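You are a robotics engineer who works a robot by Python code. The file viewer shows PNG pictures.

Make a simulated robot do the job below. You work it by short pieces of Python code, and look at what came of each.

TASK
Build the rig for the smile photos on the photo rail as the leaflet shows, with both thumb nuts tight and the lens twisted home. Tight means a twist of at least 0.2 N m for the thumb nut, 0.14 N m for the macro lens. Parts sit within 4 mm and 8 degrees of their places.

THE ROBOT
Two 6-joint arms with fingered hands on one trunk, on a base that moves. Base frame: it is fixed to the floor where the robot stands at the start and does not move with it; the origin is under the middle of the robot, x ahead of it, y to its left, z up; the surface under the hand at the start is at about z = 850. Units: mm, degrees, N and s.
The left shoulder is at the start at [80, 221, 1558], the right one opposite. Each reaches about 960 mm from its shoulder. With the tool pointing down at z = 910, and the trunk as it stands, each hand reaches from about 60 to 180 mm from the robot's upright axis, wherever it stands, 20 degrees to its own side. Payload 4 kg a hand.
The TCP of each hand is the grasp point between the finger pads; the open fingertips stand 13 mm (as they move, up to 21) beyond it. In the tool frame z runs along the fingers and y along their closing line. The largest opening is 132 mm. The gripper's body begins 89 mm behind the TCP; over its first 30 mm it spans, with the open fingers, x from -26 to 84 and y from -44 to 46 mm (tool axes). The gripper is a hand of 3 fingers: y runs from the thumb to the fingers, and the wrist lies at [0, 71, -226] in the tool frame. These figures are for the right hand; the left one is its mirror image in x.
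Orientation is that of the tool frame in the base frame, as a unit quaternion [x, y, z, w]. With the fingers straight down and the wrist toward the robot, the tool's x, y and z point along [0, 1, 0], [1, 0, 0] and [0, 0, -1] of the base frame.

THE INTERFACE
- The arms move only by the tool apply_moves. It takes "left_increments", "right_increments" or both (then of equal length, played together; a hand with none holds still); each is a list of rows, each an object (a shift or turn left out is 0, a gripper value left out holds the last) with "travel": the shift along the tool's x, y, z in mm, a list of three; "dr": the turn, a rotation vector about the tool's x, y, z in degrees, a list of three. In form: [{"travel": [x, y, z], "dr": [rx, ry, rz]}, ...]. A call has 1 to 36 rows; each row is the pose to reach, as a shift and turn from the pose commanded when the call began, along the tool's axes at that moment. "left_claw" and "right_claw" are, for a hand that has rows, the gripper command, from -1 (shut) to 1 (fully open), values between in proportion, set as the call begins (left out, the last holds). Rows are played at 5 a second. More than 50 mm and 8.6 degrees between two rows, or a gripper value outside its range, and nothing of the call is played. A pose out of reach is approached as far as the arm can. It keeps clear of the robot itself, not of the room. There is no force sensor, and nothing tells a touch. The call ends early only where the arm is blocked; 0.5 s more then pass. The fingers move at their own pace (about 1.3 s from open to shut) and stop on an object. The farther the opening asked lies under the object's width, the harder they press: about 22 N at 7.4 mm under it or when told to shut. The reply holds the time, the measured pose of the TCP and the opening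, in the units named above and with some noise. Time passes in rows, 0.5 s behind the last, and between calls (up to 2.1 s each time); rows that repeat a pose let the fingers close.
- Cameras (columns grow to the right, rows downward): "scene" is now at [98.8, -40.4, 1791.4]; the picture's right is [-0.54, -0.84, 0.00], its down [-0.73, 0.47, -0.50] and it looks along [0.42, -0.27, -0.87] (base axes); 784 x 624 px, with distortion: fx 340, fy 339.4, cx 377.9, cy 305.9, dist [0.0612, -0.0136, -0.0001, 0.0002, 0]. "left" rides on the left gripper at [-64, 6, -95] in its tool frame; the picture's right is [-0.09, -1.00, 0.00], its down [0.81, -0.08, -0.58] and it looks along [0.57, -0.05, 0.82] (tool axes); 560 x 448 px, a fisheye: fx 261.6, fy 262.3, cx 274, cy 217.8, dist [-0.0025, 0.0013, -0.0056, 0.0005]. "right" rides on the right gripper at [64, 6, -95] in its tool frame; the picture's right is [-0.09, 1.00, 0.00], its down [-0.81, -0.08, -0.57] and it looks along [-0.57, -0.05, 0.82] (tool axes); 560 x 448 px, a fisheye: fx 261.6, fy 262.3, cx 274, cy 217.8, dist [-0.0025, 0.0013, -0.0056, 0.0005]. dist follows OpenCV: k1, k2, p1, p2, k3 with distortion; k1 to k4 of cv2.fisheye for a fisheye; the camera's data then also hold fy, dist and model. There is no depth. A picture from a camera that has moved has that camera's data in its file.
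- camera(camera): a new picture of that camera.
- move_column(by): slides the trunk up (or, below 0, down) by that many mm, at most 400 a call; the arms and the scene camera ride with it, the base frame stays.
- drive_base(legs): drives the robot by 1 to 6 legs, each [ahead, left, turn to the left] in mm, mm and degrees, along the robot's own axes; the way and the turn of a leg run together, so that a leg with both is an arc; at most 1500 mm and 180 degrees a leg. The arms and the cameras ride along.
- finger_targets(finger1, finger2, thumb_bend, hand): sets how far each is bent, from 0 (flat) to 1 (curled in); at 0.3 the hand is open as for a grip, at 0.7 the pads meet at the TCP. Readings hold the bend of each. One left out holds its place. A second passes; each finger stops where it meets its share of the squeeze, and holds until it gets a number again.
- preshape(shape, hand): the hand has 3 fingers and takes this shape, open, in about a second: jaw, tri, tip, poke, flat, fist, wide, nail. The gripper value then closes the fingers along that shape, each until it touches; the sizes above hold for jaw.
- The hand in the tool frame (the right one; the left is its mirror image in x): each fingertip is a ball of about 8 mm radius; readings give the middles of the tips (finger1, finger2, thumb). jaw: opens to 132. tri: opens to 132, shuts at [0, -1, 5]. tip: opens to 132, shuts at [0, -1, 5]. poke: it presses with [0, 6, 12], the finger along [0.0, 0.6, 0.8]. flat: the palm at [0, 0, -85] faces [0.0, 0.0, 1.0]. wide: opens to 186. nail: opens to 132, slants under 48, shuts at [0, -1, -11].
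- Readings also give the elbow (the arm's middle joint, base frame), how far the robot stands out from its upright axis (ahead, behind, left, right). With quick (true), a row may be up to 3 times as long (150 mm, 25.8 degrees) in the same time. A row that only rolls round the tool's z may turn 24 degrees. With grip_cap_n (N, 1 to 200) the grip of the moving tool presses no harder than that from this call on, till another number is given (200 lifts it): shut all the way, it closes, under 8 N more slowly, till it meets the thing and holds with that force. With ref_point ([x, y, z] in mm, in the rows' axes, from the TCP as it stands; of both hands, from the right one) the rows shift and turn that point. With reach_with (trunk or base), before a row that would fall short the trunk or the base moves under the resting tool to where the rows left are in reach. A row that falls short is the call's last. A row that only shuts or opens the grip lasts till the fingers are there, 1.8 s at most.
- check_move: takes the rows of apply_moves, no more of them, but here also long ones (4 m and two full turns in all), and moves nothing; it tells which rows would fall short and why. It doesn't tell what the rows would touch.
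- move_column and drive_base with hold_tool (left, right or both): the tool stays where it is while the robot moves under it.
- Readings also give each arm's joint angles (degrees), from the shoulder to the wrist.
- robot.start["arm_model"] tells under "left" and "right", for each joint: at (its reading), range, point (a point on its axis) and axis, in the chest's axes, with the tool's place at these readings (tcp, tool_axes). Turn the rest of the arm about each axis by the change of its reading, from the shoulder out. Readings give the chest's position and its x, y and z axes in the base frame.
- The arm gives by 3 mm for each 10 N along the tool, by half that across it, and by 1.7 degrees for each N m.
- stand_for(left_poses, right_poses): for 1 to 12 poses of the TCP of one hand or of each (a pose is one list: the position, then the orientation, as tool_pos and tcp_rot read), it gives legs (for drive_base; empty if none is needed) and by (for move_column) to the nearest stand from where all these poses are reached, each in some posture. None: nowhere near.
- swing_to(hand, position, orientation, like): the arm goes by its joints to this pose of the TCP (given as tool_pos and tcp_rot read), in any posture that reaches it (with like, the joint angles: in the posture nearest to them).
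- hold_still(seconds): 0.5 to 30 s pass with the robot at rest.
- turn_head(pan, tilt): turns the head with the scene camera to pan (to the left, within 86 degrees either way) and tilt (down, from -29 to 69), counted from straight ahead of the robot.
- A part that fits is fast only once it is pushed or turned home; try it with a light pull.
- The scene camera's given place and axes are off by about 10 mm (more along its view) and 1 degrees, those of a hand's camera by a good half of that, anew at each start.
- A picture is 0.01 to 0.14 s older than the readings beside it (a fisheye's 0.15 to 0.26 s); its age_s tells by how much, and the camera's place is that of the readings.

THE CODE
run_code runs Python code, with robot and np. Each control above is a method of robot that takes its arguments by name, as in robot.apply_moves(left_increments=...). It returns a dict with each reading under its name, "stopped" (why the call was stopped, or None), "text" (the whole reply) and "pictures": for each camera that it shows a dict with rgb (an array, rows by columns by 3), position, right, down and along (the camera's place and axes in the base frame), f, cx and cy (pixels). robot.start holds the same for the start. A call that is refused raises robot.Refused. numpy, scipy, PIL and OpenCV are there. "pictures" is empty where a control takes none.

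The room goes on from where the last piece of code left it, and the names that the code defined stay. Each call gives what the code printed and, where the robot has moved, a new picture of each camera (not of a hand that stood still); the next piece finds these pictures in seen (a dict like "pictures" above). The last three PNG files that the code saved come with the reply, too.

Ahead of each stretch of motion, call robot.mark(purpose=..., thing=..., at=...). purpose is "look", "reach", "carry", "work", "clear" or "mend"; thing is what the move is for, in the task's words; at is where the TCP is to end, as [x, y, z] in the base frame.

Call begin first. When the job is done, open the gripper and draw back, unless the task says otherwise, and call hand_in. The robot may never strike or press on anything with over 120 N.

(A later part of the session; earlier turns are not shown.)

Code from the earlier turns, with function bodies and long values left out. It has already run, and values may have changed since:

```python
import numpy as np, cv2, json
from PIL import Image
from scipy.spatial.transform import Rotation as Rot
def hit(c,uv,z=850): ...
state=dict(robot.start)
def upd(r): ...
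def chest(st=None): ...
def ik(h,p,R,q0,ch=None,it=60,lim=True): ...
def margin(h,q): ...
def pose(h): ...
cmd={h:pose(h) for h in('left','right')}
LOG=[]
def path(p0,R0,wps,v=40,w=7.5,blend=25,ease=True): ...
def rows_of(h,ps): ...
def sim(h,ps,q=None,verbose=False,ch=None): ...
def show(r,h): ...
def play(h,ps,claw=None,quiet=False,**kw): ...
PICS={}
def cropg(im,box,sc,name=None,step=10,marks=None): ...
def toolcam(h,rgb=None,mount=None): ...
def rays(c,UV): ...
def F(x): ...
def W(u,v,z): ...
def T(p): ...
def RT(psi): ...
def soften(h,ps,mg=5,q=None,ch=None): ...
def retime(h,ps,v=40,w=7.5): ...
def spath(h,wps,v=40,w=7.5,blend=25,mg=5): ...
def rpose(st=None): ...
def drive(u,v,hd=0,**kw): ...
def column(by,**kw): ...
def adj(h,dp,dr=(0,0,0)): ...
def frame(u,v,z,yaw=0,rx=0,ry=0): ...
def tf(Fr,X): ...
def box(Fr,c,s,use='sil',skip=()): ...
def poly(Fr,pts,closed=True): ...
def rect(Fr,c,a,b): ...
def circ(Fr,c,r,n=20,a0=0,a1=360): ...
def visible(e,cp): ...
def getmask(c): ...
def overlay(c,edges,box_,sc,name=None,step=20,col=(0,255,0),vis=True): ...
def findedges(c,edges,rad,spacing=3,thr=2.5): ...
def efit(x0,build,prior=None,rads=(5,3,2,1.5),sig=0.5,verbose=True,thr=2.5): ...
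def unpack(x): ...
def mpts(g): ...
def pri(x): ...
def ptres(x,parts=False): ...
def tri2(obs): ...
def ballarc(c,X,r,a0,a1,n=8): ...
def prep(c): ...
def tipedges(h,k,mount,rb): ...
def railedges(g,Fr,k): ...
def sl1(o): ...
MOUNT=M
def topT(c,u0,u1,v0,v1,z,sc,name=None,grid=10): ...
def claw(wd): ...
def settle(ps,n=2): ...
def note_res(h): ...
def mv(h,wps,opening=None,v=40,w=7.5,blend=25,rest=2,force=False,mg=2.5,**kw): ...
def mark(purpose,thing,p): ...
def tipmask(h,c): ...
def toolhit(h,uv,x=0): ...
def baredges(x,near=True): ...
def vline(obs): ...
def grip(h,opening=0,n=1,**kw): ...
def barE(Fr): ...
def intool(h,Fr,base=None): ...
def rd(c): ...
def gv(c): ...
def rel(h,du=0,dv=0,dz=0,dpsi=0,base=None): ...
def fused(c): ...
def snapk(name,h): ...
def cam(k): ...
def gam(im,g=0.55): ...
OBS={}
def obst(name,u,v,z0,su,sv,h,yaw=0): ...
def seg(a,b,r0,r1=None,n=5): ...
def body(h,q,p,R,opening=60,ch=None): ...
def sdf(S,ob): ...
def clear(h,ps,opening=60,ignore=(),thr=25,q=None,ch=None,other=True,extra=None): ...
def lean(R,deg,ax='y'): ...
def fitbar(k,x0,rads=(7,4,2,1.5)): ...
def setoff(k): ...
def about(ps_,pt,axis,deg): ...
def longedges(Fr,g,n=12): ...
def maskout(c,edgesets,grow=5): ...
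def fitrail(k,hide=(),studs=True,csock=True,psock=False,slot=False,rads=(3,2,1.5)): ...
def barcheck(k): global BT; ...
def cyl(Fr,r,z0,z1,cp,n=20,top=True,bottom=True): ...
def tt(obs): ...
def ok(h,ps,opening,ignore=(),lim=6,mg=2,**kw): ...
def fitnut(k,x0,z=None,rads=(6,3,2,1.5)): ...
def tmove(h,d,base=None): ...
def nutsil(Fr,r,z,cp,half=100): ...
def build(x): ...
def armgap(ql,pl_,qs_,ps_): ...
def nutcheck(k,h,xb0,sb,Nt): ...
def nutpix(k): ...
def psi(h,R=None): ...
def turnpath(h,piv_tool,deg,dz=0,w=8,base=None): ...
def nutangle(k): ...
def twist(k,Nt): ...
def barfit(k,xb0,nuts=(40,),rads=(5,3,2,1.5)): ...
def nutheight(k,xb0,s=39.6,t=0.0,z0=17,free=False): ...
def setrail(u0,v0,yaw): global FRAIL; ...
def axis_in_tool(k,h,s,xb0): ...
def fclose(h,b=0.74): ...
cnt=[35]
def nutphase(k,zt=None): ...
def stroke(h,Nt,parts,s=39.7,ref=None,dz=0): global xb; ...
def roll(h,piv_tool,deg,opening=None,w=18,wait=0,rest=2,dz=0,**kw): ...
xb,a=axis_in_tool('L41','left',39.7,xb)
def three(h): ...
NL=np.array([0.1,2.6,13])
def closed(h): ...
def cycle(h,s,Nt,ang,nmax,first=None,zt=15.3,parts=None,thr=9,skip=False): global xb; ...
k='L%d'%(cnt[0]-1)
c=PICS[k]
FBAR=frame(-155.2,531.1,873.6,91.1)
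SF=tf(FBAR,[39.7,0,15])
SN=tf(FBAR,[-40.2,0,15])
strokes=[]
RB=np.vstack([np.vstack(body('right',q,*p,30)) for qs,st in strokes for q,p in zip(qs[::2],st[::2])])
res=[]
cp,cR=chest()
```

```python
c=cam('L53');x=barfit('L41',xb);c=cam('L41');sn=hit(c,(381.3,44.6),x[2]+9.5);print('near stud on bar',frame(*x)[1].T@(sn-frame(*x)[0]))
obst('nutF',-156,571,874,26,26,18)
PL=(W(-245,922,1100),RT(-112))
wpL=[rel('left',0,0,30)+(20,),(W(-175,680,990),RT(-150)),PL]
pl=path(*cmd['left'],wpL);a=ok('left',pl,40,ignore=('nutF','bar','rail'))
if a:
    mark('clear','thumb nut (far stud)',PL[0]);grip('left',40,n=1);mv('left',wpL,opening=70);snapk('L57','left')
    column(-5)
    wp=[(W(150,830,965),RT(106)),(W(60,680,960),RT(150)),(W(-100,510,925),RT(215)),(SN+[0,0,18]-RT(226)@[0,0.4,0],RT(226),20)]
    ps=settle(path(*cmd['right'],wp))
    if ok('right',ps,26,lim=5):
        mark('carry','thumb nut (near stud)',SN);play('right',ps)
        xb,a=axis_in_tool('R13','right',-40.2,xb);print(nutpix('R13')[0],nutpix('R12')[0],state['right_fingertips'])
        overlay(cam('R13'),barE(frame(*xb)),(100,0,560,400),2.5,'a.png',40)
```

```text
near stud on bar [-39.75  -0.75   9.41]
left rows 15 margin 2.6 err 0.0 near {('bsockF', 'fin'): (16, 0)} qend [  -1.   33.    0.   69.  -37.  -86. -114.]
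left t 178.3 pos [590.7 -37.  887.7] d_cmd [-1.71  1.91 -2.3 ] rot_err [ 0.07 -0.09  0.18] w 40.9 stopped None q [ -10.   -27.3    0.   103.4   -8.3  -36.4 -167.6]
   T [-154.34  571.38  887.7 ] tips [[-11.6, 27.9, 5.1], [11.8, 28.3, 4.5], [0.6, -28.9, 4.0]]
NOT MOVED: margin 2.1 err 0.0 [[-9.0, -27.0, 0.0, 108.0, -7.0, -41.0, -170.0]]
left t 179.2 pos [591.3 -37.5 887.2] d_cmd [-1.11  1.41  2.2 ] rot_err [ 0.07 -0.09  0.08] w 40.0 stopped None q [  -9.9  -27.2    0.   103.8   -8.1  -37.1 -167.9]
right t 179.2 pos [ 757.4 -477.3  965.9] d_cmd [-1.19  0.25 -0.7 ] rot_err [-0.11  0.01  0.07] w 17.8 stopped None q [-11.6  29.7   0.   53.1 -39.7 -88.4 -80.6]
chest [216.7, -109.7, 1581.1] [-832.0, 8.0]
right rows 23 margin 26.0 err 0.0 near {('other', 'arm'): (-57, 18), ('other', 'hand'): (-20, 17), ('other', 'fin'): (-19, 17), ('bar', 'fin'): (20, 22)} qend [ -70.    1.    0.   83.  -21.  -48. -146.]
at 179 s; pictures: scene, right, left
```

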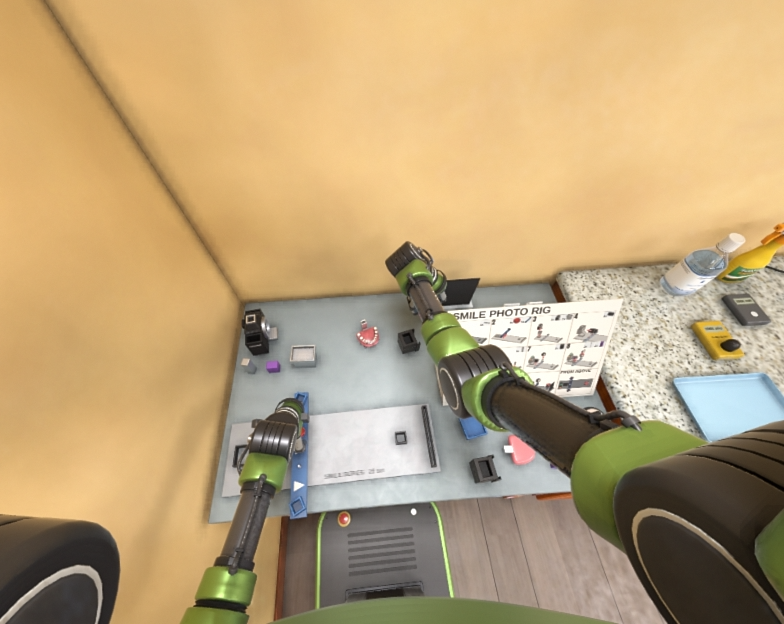

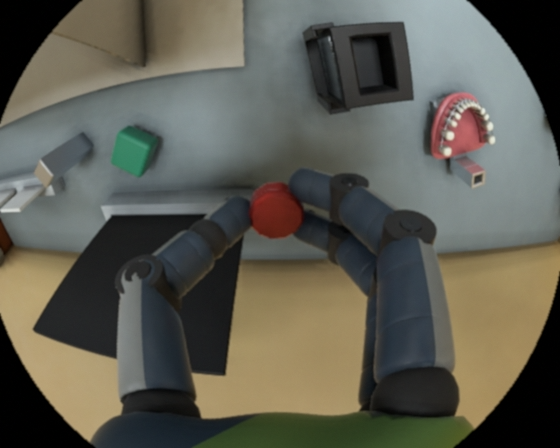

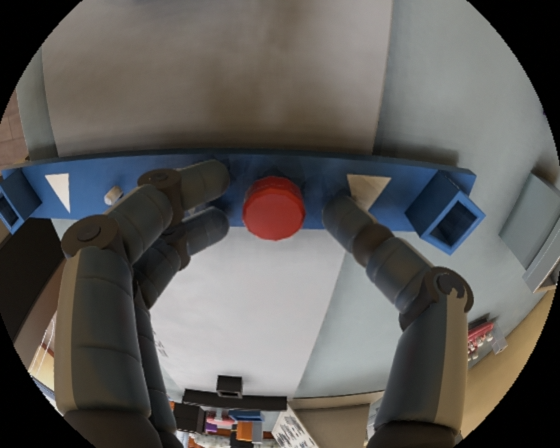

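```python
def mv(h,wps,opening=None,v=40,w=7.5,blend=25,rest=2,force=False,mg=2,ignore=None,lim=5,extra=None,op=None,**kw):
    ps=path(*cmd[h],wps,v,w,blend)
    if ignore is not None:
        cur=state[h+'_gripper_width'];o_=op if op is not None else (cur if opening is None or opening==0 else (cur,opening))
        m,e,o=clear(h,ps,o_,ignore,thr=15,extra=extra);bad=any(v_[0]<lim for v_ in o.values())
    else:(m,e),qs=sim(h,ps);bad=False
    if (m<mg or e>1 or bad) and not force:raise RuntimeError('not moved: margin %s err %s'%(m,e))
    r=play(h,settle(ps,rest),None if opening is None else (claw(opening) if opening>0 else -1),quiet=True,**kw)
    print(h,'t',r['time_s'],'T',T(pose(h)[0]),'d',T(pose(h)[0]-cmd[h][0]),'w',state[h+'_gripper_width'],'mg',m)
    if r['stopped']:raise RuntimeError('stopped')
    return r
wpL=[rel('left',0,0,36,4)+(20,),(W(-175,680,990),RT(-150)),PL]
mark('clear','thumb nut (far stud)',PL[0]);mv('left',wpL,ignore=('nutF','bar','rail'),mg=1.5);snapk('L57','left')
wp=[(W(150,830,965),RT(106)),(W(60,680,960),RT(150)),(W(-100,510,925),RT(215)),(SN+[0,0,18]-RT(226)@[0,0.4,0],RT(226),20)]
mark('carry','thumb nut (near stud)',SN);mv('right',wp,ignore=(),op=26)
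xb,a=axis_in_tool('R13','right',-40.2,xb);print(nutpix('R13')[0],nutpix('R12')[0],state['right_fingertips'])
overlay(cam('R13'),barE(frame(*xb)),(100,0,560,400),2.5,'a.png',40)
```

```text
left rows 14 margin 5.6 err 0.0 near {('bsockF', 'fin'): (14, 0)} qend [  -1.   34.    0.   68.  -37.  -86. -114.]
left t 182.7 T [-248.65  921.42 1098.6 ] d [-3.65 -0.58 -1.4 ] w 38.6 mg 5.6
right rows 21 margin 25.7 err 0.0 near {} qend [ -71.    1.    0.   83.  -21.  -49. -146.]
right t 188.4 T [-153.93  490.02  906.  ] d [ 0.78 -1.17 -0.6 ] w 18.2 mg 25.7
R13 bar [-154.84  530.98  874.21   91.79    0.07    0.14] nut axis in tool [ 1.58  0.5  31.55]
[274.63 211.74] [274.66 210.86] [[11.2, 15.2, 4.5], [-11.9, 14.3, 4.1], [-0.6, -18.1, 4.5]]
at 188 s; pictures: scene, right, left, a.png
```

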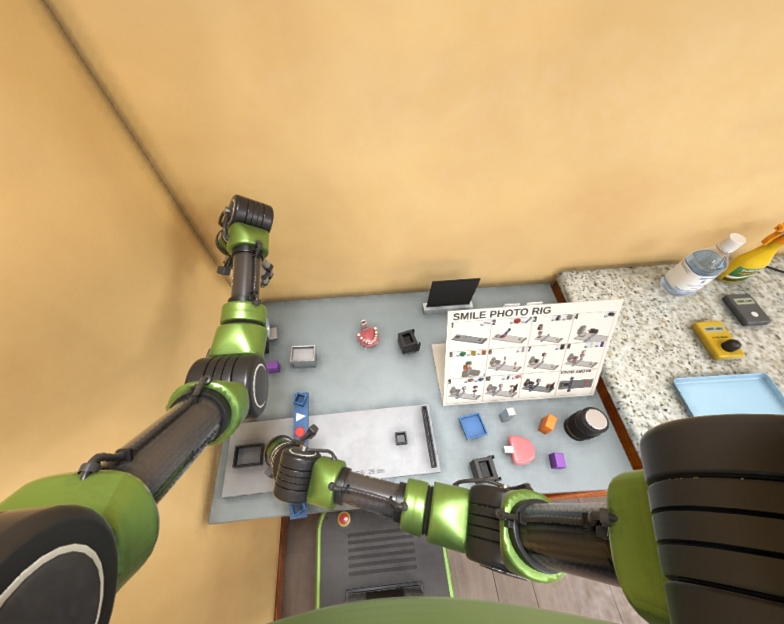

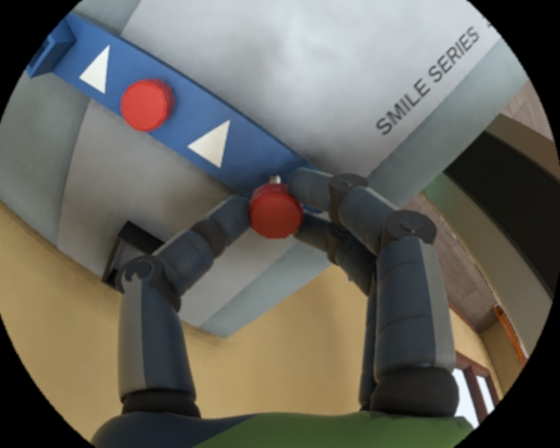

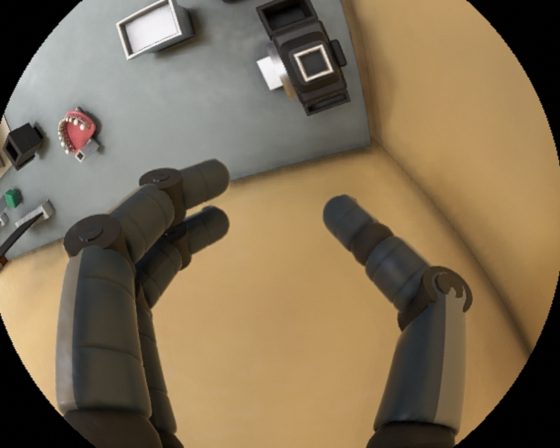

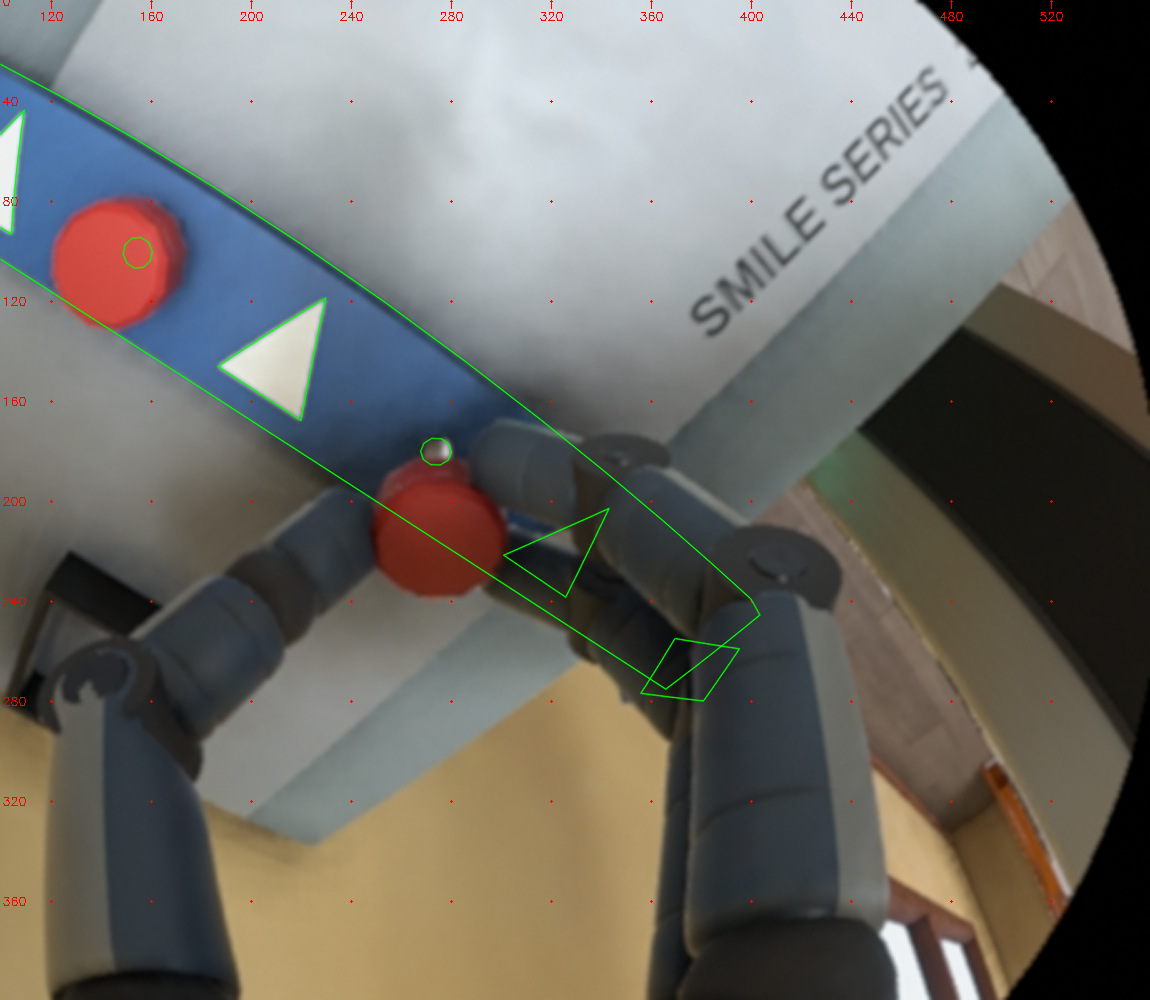

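```python
tc=toolcam('right',mount=MOUNT['right']);r_=rays(tc,nutpix('R13')[0])[0];print('nut centre',tc['position']+r_*(3.5-tc['position'][2])/r_[2])
tc=toolcam('left',mount=MOUNT['left']);r_=rays(tc,nutpix('L22')[0])[0];print('left was',tc['position']+r_*(3.5-tc['position'][2])/r_[2])
NR=np.array([-0.4,0.6,13.]);e=np.array([2.1,0.6,0])-[NR[0],NR[1],0]
mark('work','thumb nut (near stud)',SN)
mv('right',[tmove('right',e+[0,0,6])+(5,)],rest=2)
xb,a=axis_in_tool('R14','right',-39.9,xb)
```

```text
nut centre [-0.84  0.17  3.5 ]
left was [1.08 2.63 3.5 ]
right t 189.5 T [-152.64  492.14  899.2 ] d [ 0.33 -0.84 -1.4 ] w 18.2 mg 26.3
R14 bar [-154.65  531.13  873.15   91.79    0.07    0.16] nut axis in tool [-0.78 -0.17 25.45]
at 190 s; pictures: scene, right
```

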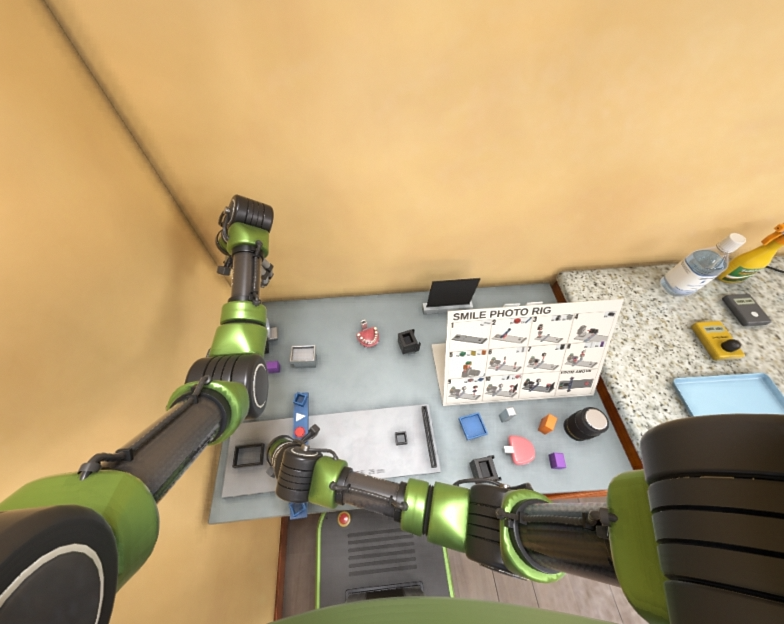

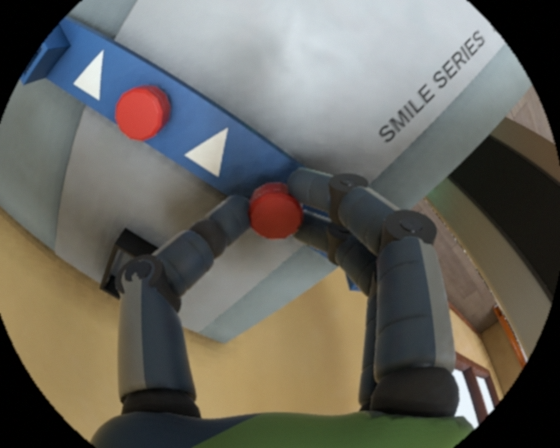

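```python
mv('right',[tmove('right',[0,-0.2,11])+(4,)],rest=2)
xb,a=axis_in_tool('R15','right',-39.9,xb);print(nutpix('R15')[0],nutpix('R14')[0],nutheight('R15',xb,s=-39.9,z0=18)[0],nutphase('R15'),state['right_fingertips'])
```

```text
right t 191.0 T [-154.67  491.56  889.7 ] d [-1.54 -1.56  0.1 ] w 18.3 mg 26.4
R15 bar [-155.36  531.6   873.7    91.77    0.02    0.18] nut axis in tool [ 0.52  0.61 14.89]
[275.16 213.58] [274.54 211.74] 18.63 (17.5, 0.27) [[11.6, 13.1, 5.7], [-12.3, 13.2, 3.6], [-0.4, -17.7, 3.0]]
at 191 s; pictures: scene, right
```

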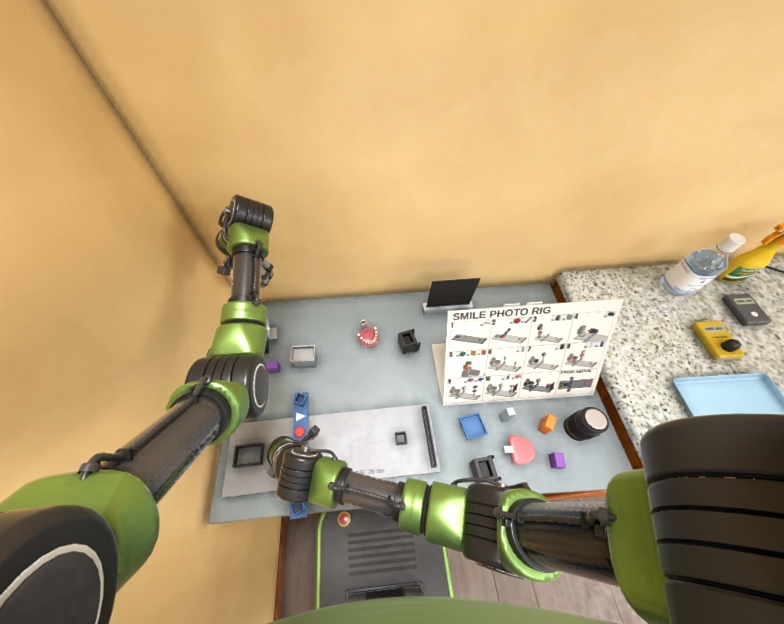

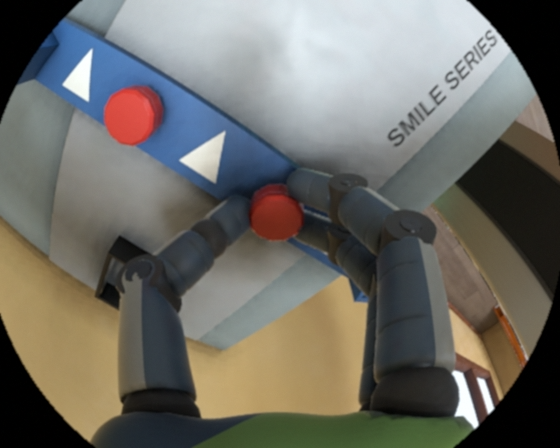

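```python
NR=np.array([0.0,0.4,13.])
ps=turnpath('right',NR,-328,w=10);print(sim('right',ps)[0],len(ps))
t_=robot.check_move(right_increments=rows_of('right',ps[:17]))['text'][:150];print(t_)
ang=-np.arange(1,34)*-10.;t2=robot.check_move(right_increments=[{'travel':[0,0,0],'dr':[0,0,float(a)]} for a in ang])['text'][:250];print(t2)
if 'every row' in t2:
    r=roll('right',NR,-328,w=10.3,rest=2,grip_cap_n=14);show(r,'right')
    k='R16';snapk(k,'right');hh,xb=nutheight(k,xb,s=-39.9,z0=18);p,R=PICS[k]['base'];print(hh,xb,R.T@(tf(frame(*xb),[-39.9,-0.1,0])-p),nutpix(k)[0],nutphase(k),state['right_fingertips'],psi('right'))
```

```text
[4.7 0. ] 34
every row is in reach
right fingertips at the last pose, as now bent (base frame): [[517.0, 4.0, 883.0], [533.0, -13.0, 884.0], [501.0, -26.0, 885.0]]
every row is in reach
right fingertips at the last pose, as now bent (base frame): [[518.0, -32.0, 883.0], [498.0, -19.0, 884.0], [525.0, 2.0, 885.0]]
right t 198.1 pos [514.  -12.2 888.8] d_cmd [-2.03  0.7  -0.8 ] rot_err [-0.1   0.5  -0.26] w 18.5 stopped None q [-65.1   0.5   0.   80.4  11.6 -42.5 162.2]
18.43 [-154.47  530.23  874.01   90.63    0.18    0.07] [ 0.42 -0.12 13.84] [273.04 214.41] (18.6, 0.25) [[11.1, 13.4, 4.3], [-11.5, 13.3, 3.4], [-0.2, -19.2, 3.0]] -102.00000000000006
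at 198 s; pictures: scene, right
```

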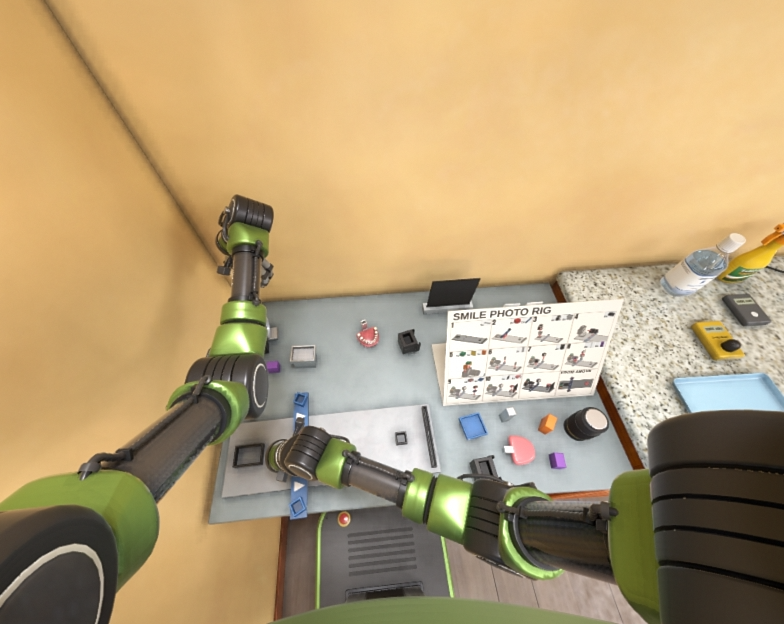

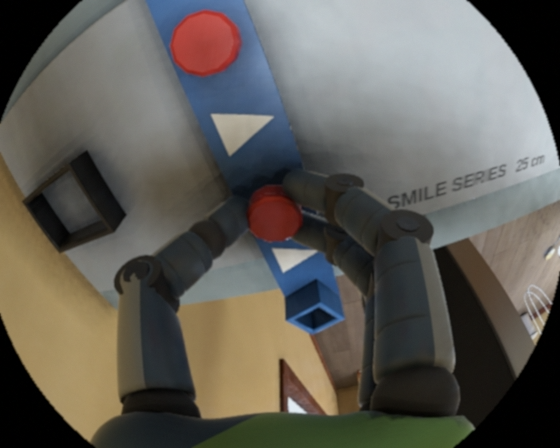

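```python
def roll(h,piv_tool,deg,opening=None,w=18,wait=0,rest=2,up=0,**kw):
    ps=turnpath(h,piv_tool,deg,0,w);R0_=cmd[h][1]
    ang=np.degrees(np.unwrap([0]+[Rot.from_matrix(R@R0_.T).as_rotvec()[2] for p,R in ps]))[1:];ang=np.r_[[0]*wait,ang,[ang[-1]]*rest]
    assert len(ang)<=36 and (wait or not up)
    rows=[{'travel':[0,0,-float(up)],'dr':[0,0,round(float(-a),3)]} for a in ang]
    a={h+'_increments':rows,'ref_point':[float(v) for v in piv_tool]}
    if opening is not None:a[h+'_claw']=claw(opening) if opening>0 else -1.
    r=upd(robot.apply_moves(**a,**kw));LOG.append(r['text'])
    p,R=cmd[h];piv=p+R@(np.array(piv_tool)+[0,0,-up]);Rn=R@Rot.from_euler('z',-ang[-1],degrees=True).as_matrix();cmd[h]=(piv-Rn@np.array(piv_tool),Rn)
    if r['stopped']:cmd[h]=pose(h);raise RuntimeError(r['text'][:300])
    return r
cnt[0]=60
def look(h,s,tag,z0=17.5):
    global xb
    k=h[0].upper()+str(cnt[0]);cnt[0]+=1;snapk(k,h);hh,xb=nutheight(k,xb,s=s,z0=z0);p,R=PICS[k]['base'];a=R.T@(tf(frame(*xb),[s,-0.1,0])-p)
    o=nutheight(k,xb,s=39.7 if s<0 else -39.9,z0=16.5)[0] if tag=='open' else None
    px=nutpix(k)[0];ph=nutphase(k)[0];print(k,tag,'psi',round(psi(h)),'h',hh,'other',o,'axis',a,'pix',px,'phase',ph,'tips',np.array(state[h+'_fingertips'])[:,1],'bar',xb[:4]);return a,px,ph
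def regrip(h,s,Nt,back,up=1.2,zt=15.3,**kw):
    if back:roll(h,Nt,back,opening=44,wait=3,w=16,up=up)
    a,px,ph=look(h,s,'open');e=a-[Nt[0],Nt[1],zt]
    if np.abs(e[:2]).max()>3.5:raise RuntimeError('far off')
    e[np.abs(e)<0.6]=0;e*=0.8
    play(h,[tmove(h,e)]*6,-1,quiet=True,**kw)
    for j in range(2):
        if not closed(h):play(h,[cmd[h]]*2,-1,quiet=True)
    o=look(h,s,'shut')
    if not closed(h):raise RuntimeError('uneven')
    return o
regrip('right',-39.9,NR,328,up=1.5)
roll('right',NR,-328,w=10.3);look('right',-39.9,'end');
```

```text
R60 open psi -134 h 18.67 other 14.84 axis [-0.54  0.52 15.48] pix [275.79 213.21] phase 18.2 tips [ 29.6  29.5 -30.5] bar [-155.05  530.48  873.84   91.82]
R61 shut psi -134 h 18.14 other None axis [-0.36  0.38 14.84] pix [275.09 214.36] phase 14.9 tips [ 14.1  15.5 -17.7] bar [-154.73  530.87  874.21   91.8 ]
R62 end psi -102 h 17.67 other None axis [ 0.15  0.04 13.96] pix [273.1  213.74] phase 9.6 tips [ 11.8  14.1 -19.5] bar [-155.13  531.13  873.21   91.78]
at 214 s; pictures: scene
```

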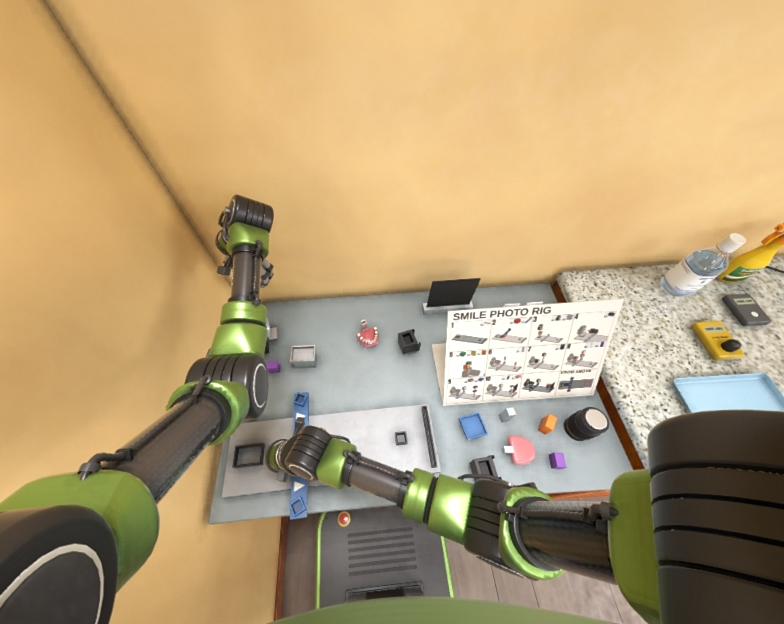

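```python
def turn(h,s,Nt,parts,ref):
    a0,px0,ph0=ref
    for dg in parts:
        roll(h,Nt,dg,w=10.3);a,px,ph=look(h,s,'turn')
        print('    rot_err',Rot.from_matrix(pose(h)[1]@cmd[h][1].T).as_rotvec(degrees=True),'d',T(pose(h)[0]-cmd[h][0]),'dphase',round((ph-ph0+15)%30-15,1))
        if np.linalg.norm(px-px0)>6:raise RuntimeError('shifted')
        ph0=ph
ref=regrip('right',-39.9,NR,328,up=1.0);turn('right',-39.9,NR,[-165,-163],ref)
```

```text
R63 open psi -134 h 17.37 other 14.77 axis [-0.51 -0.25 17.21] pix [274.48 210.33] phase 5.8 tips [ 30.1  30.3 -31. ] bar [-156.29  530.74  872.79   93.55]
R64 shut psi -134 h 17.39 other None axis [-0.49  0.77 14.6 ] pix [275.94 213.91] phase 5.7 tips [ 14.3  16.8 -18.5] bar [-155.22  531.62  874.77   91.87]
Traceback (most recent call last):
  File "code104", line 9, in <module>
    ref=regrip('right',-39.9,NR,328,up=1.0);turn('right',-39.9,NR,[-165,-163],ref)
  File "code103", line 28, in regrip
    if not closed(h):raise RuntimeError('uneven')
                     ^^^^^^^^^^^^^^^^^^^^^^^^^^^^
RuntimeError: uneven
at 222 s; pictures: scene, right
```

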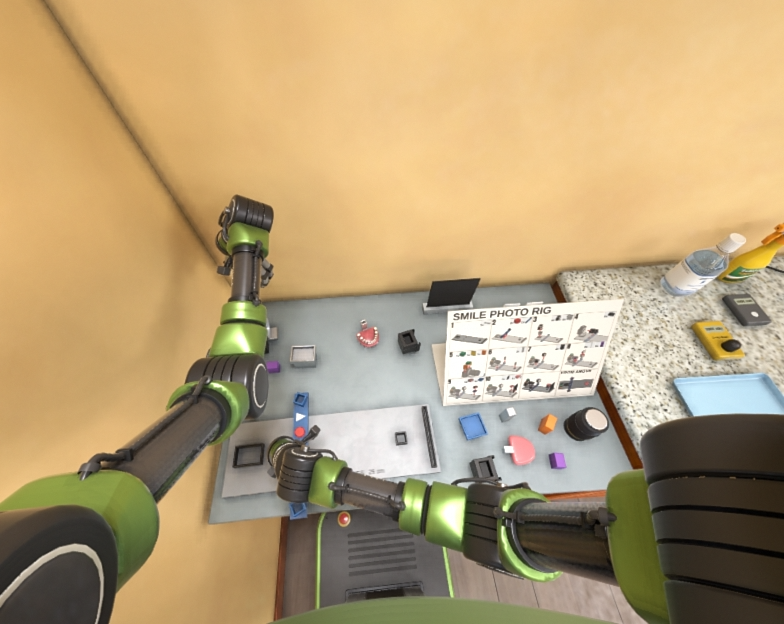

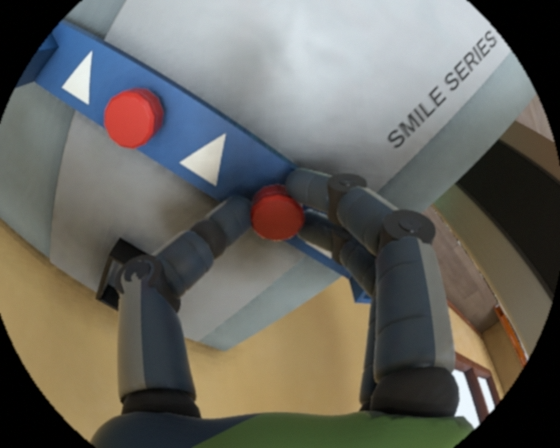

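```python
def closed(h):
    t=np.array(state[h+'_fingertips']);return abs(t[0,1]-t[1,1])<3.0 and t[:2,1].mean()-t[2,1]<34.6
ref=(None,nutpix('R64')[0],5.7);turn('right',-39.9,NR,[-165,-163],ref)
```

```text
R65 turn psi 61 h 15.09 other None axis [-0.11  1.65 13.57] pix [275.89 211.25] phase 4.6 tips [ 14.3  16.1 -16.9] bar [-154.39  531.51  874.12   90.82]
    rot_err [-0.09 -0.21  0.26] d [ 0.13 -2.17 -2.07] dphase -1.1
R66 turn psi -102 h 16.87 other None axis [-0.   -0.07 13.92] pix [273.07 213.52] phase 27.3 tips [ 12.1  15.  -18.5] bar [-154.39  531.57  872.49   90.68]
    rot_err [-0.24  0.42  0.21] d [ 0.14 -1.22 -3.37] dphase -7.3
at 230 s; pictures: scene, right
```

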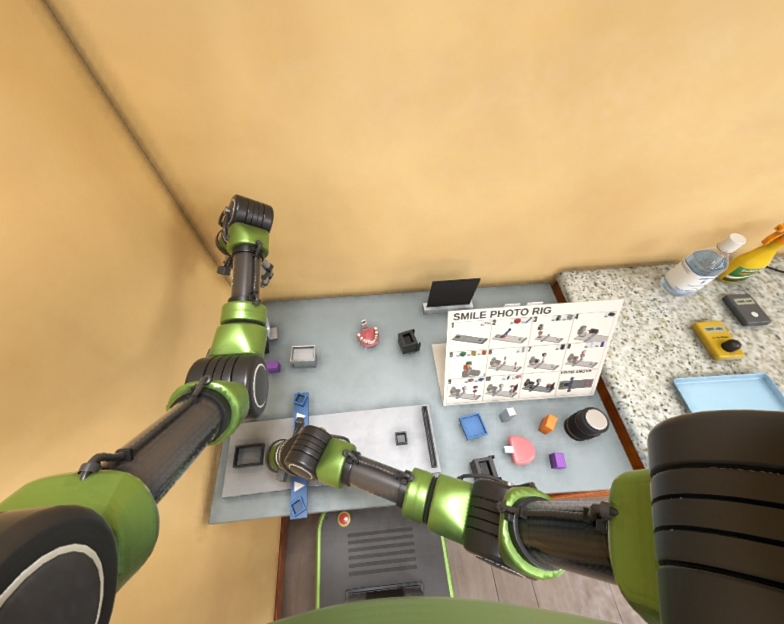

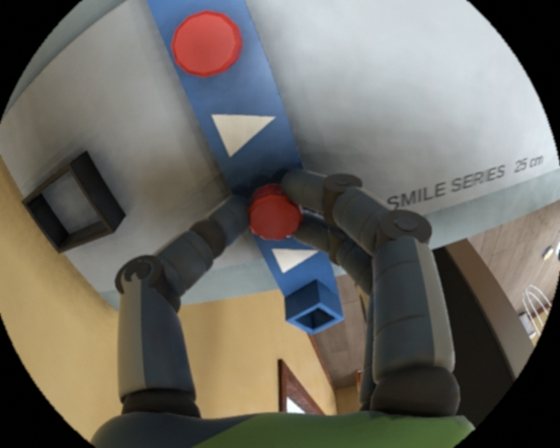

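```python
ref=regrip('right',-39.9,NR,328,up=1.0,grip_cap_n=22);turn('right',-39.9,NR,[-105,-105,-105],ref)
```

```text
R67 open psi -134 h 16.68 other 14.82 axis [-0.44  1.48 15.82] pix [277.71 210.57] phase 22.2 tips [ 30.   29.1 -30.5] bar [-153.51  531.16  872.77   91.97]
R68 shut psi -134 h 16.63 other None axis [-1.41 -0.6  13.73] pix [273.   215.91] phase 23.0 tips [ 12.1  15.7 -18.6] bar [-154.58  530.39  874.71   91.86]
Traceback (most recent call last):
  File "code106", line 2, in <module>
    ref=regrip('right',-39.9,NR,328,up=1.0,grip_cap_n=22);turn('right',-39.9,NR,[-105,-105,-105],ref)
  File "code103", line 28, in regrip
    if not closed(h):raise RuntimeError('uneven')
                     ^^^^^^^^^^^^^^^^^^^^^^^^^^^^
RuntimeError: uneven
at 239 s; pictures: scene, right
```

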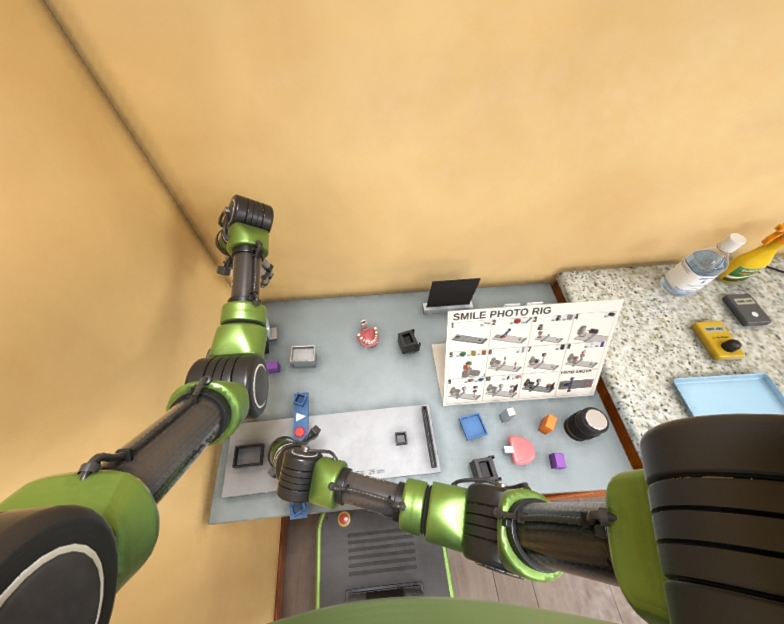

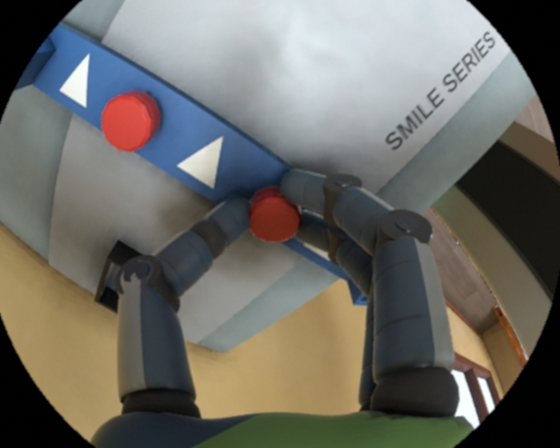

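```python
def closed(h):
    t=np.array(state[h+'_fingertips']);return abs(t[0,1]-t[1,1])<4.5 and t[:2,1].mean()-t[2,1]<34.6
play('right',[tmove('right',[-1.0,-0.5,-0.4])],quiet=True)
ref=(None,np.array([274.,214]),23.0);turn('right',-39.9,NR,[-105,-105,-105],ref)
```

```text
R69 turn psi 121 h 15.17 other None axis [-1.69 -0.01 13.76] pix [274.86 214.3 ] phase 25.6 tips [ 12.4  15.7 -17.9] bar [-153.48  530.79  874.67   90.25]
    rot_err [-0.14  0.22  0.22] d [ 1.24 -2.95 -3.87] dphase 2.6
R70 turn psi 16 h 14.91 other None axis [-1.65  0.83 14.19] pix [273.72 213.29] phase 23.5 tips [ 12.6  15.7 -17.9] bar [-154.57  531.41  874.41   90.96]
    rot_err [ 0.08 -0.24  0.11] d [-1.35 -1.21 -2.97] dphase -2.1
R71 turn psi -89 h 15.57 other None axis [-1.29 -0.05 14.86] pix [272.53 213.29] phase 24.5 tips [ 12.   13.6 -18.2] bar [-154.5   530.82  873.85   91.59]
    rot_err [-0.02 -0.11 -0.02] d [ 0.98  0.83 -3.67] dphase 1.0
at 249 s; pictures: scene, right
```

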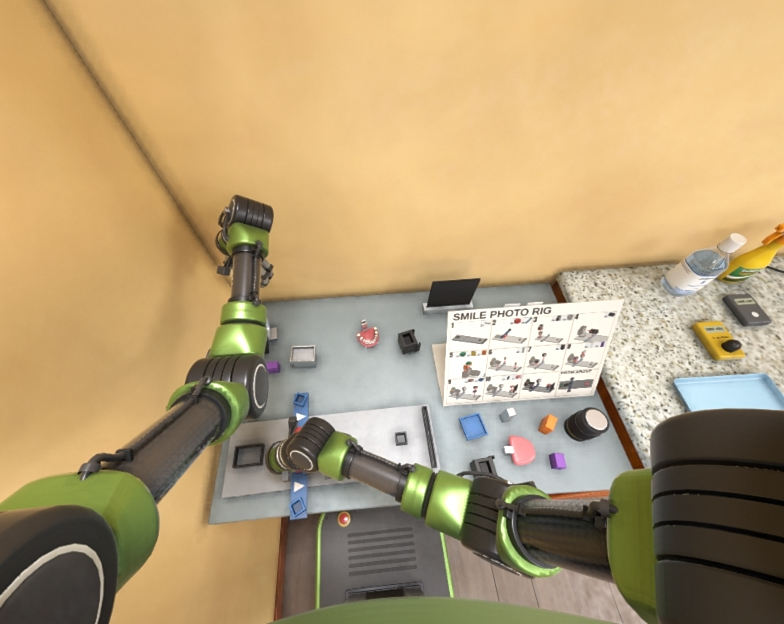

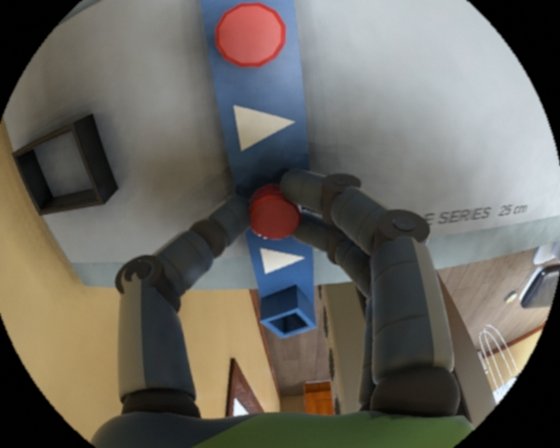

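```python
def turn(h,s,Nt,parts,ref,thr=8):
    a0,px0,ph0=ref
    for dg in parts:
        roll(h,Nt,dg,w=10.3);a,px,ph=look(h,s,'turn',z0=15.5);dph=round((ph-ph0+15)%30-15,1)
        print('    rot_err',Rot.from_matrix(pose(h)[1]@cmd[h][1].T).as_rotvec(degrees=True),'d',T(pose(h)[0]-cmd[h][0]),'dphase',dph)
        if np.linalg.norm(px-px0)>6:raise RuntimeError('shifted')
        if abs(dph)>thr:print('slip');return True
        ph0=ph
    return False
ref=regrip('right',-39.9,NR,315,up=0.01,zt=15.0);turn('right',-39.9,NR,[-105,-105,-105],ref)
```

```text
R72 open psi -134 h 16.36 other 14.83 axis [-0.3   0.78 15.18] pix [276.31 210.26] phase 8.2 tips [ 29.4  30.  -31.1] bar [-154.28  530.81  874.42   91.61]
R73 shut psi -134 h 16.24 other None axis [-0.36  0.63 15.09] pix [275.39 211.37] phase 10.7 tips [ 13.9  16.4 -17.2] bar [-154.51  530.95  873.71   91.73]
R74 turn psi 121 h 14.18 other None axis [-0.48  0.75 14.22] pix [275.76 210.86] phase 6.5 tips [ 13.9  16.4 -17.3] bar [-153.07  530.68  874.84   90.64]
    rot_err [-0.1  -0.13 -0.24] d [ 1.77 -2.04 -2.98] dphase -4.2
R75 turn psi 16 h 14.26 other None axis [-1.23  1.55 14.71] pix [274.17 211.83] phase 22.6 tips [ 12.   15.6 -17.8] bar [-155.43  531.43  874.56   91.23]
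    rot_err [-0.08  0.24  0.11] d [-2.26 -1.62 -2.68] dphase -13.9
slip
at 264 s; pictures: scene, right
```

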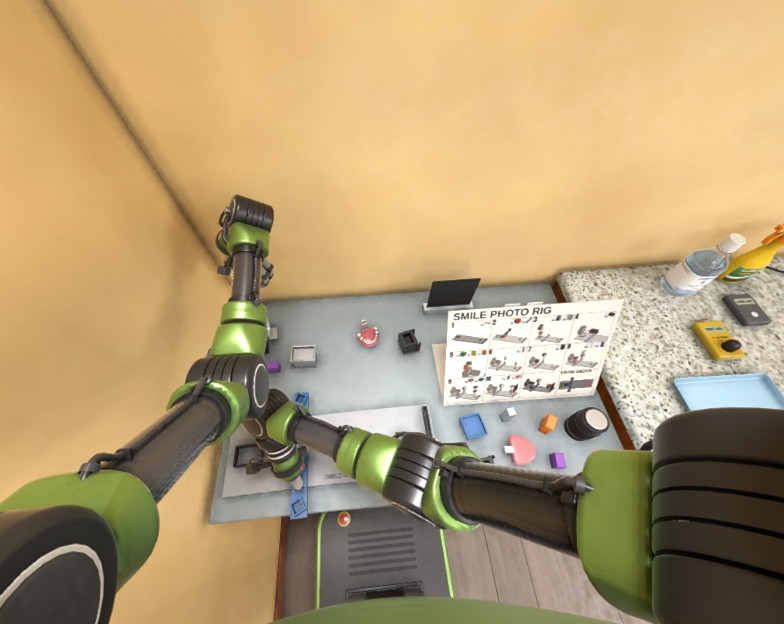

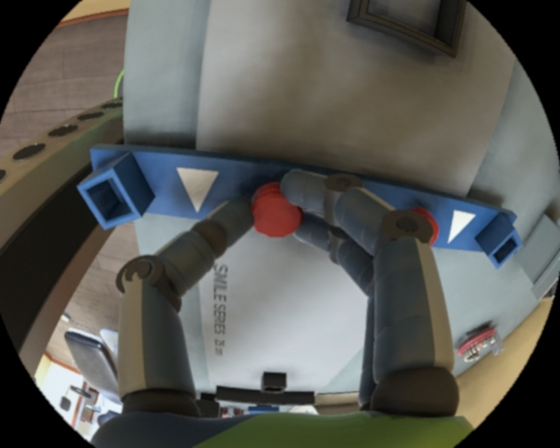

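```python
ref=(None,nutpix('R75')[0],22.6);turn('right',-39.9,NR,[-11,-11],ref,thr=99)
Image.fromarray(np.hstack([cropg(gam(PICS[k]['rgb'],0.6),(230,165,320,255),5) for k in('R75','R76','R77')])).save('a.png')
```

```text
R76 turn psi 5 h 14.4 other None axis [-1.15  1.72 15.3 ] pix [274.21 210.92] phase 24.3 tips [ 12.   15.6 -16.6] bar [-155.    531.37  874.09   91.1 ]
    rot_err [0.04 0.32 0.38] d [-2.35 -1.45 -2.18] dphase 1.7
R77 turn psi -6 h 14.49 other None axis [-1.32  1.62 15.09] pix [274.43 211.66] phase 20.8 tips [ 10.6  15.6 -17.7] bar [-154.67  531.47  874.64   91.4 ]
    rot_err [0.   0.   0.36] d [-1.7  -1.26 -1.78] dphase -3.5
at 266 s; pictures: scene, right, a.png
```

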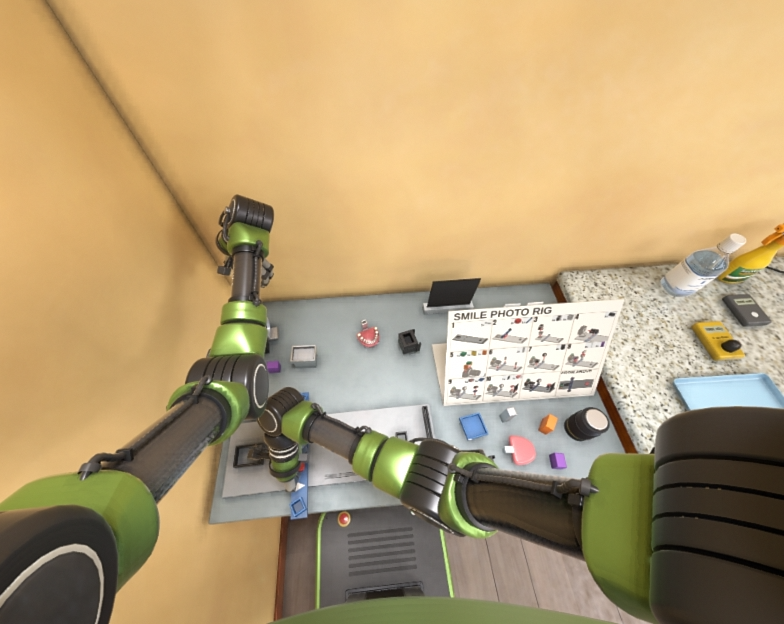

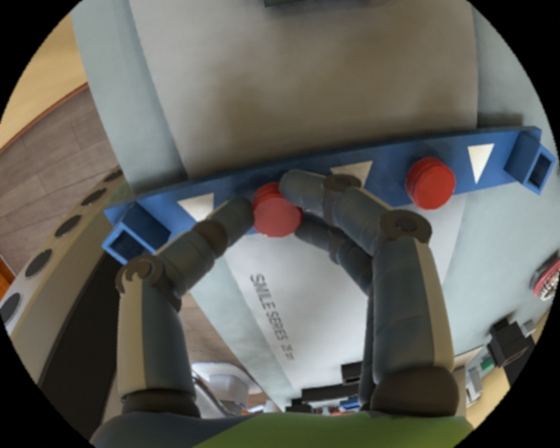

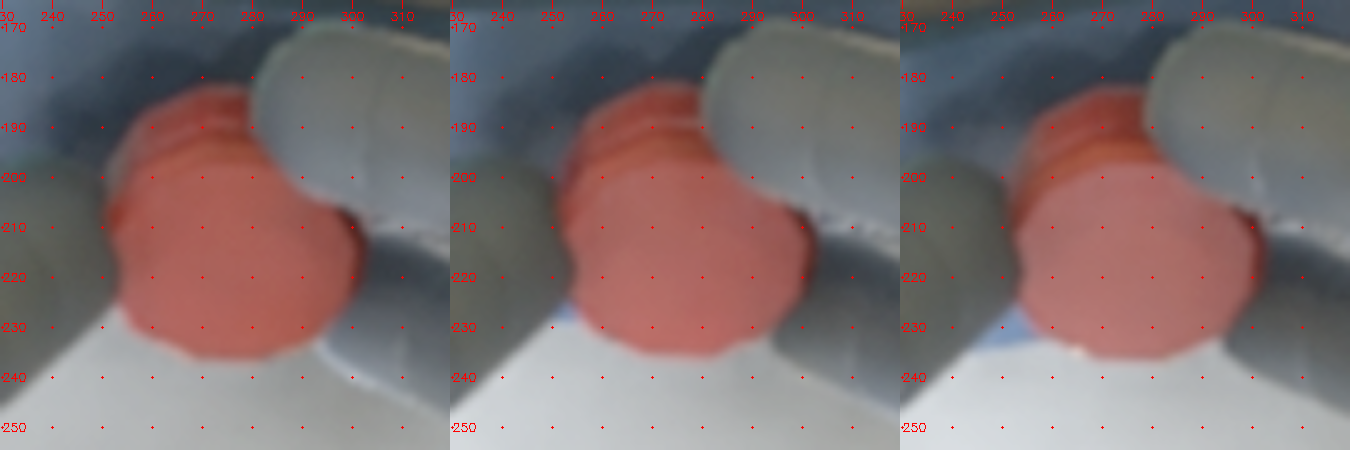

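```python
play('right',[cmd['right']]*4,claw(34),quiet=True)
ref=regrip('right',-39.9,NR,0,zt=13.2);print(state['right_fingertips']);turn('right',-39.9,NR,[-45,-45],ref,thr=99)
Image.fromarray(np.hstack([cropg(gam(PICS['R%d'%(cnt[0]-i)]['rgb'],0.6),(230,165,320,255),5) for i in(3,2,1)])).save('a.png')
```

```text
R78 open psi -6 h 14.71 other 16.17 axis [ 1.32  0.5  15.81] pix [273.26 204.17] phase 20.8 tips [ 24.9  24.9 -26.3] bar [-154.23  531.15  874.06   91.71]
R79 shut psi -6 h 14.61 other None axis [ 0.05  0.05 13.14] pix [271.49 210.48] phase 19.9 tips [ 12.   13.1 -19. ] bar [-154.79  531.4   873.4    91.64]
[[12.0, 12.0, 4.7], [-12.2, 13.1, 5.7], [-0.8, -19.0, 2.9]]
R80 turn psi -51 h 15.09 other None axis [-0.72  0.5  13.05] pix [272.95 213.26] phase 4.9 tips [ 11.1  13.8 -19. ] bar [-154.44  531.04  874.14   91.31]
    rot_err [-0.13  0.09  0.43] d [ 0.43 -0.18 -2.7 ] dphase -15.0
numpy/_core/fromnumeric.py:3860: RuntimeWarning: Mean of empty slice.
  return _methods._mean(a, axis=axis, dtype=dtype,
numpy/_core/_methods.py:144: RuntimeWarning: invalid value encountered in scalar divide
  ret = ret.dtype.type(ret / rcount)
R81 turn psi -96 h 15.09 other None axis [-4.96  1.5  14.05] pix [277.38 224.65] phase 0.0 tips [  4.2  18.5 -16.4] bar [-154.44  531.76  873.86   90.76]
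    rot_err [0.   0.   0.21] d [ 0.74  5.09 -1.9 ] dphase -4.9
Traceback (most recent call last):
  File "code110", line 3, in <module>
    ref=regrip('right',-39.9,NR,0,zt=13.2);print(state['right_fingertips']);turn('right',-39.9,NR,[-45,-45],ref,thr=99)
                                                                            ~~~~^^^^^^^^^^^^^^^^^^^^^^^^^^^^^^^^^^^^^^^
  File "code108", line 7, in turn
    if np.linalg.norm(px-px0)>6:raise RuntimeError('shifted')
                                ^^^^^^^^^^^^^^^^^^^^^^^^^^^^^
RuntimeError: shifted
at 273 s; pictures: scene, right
```

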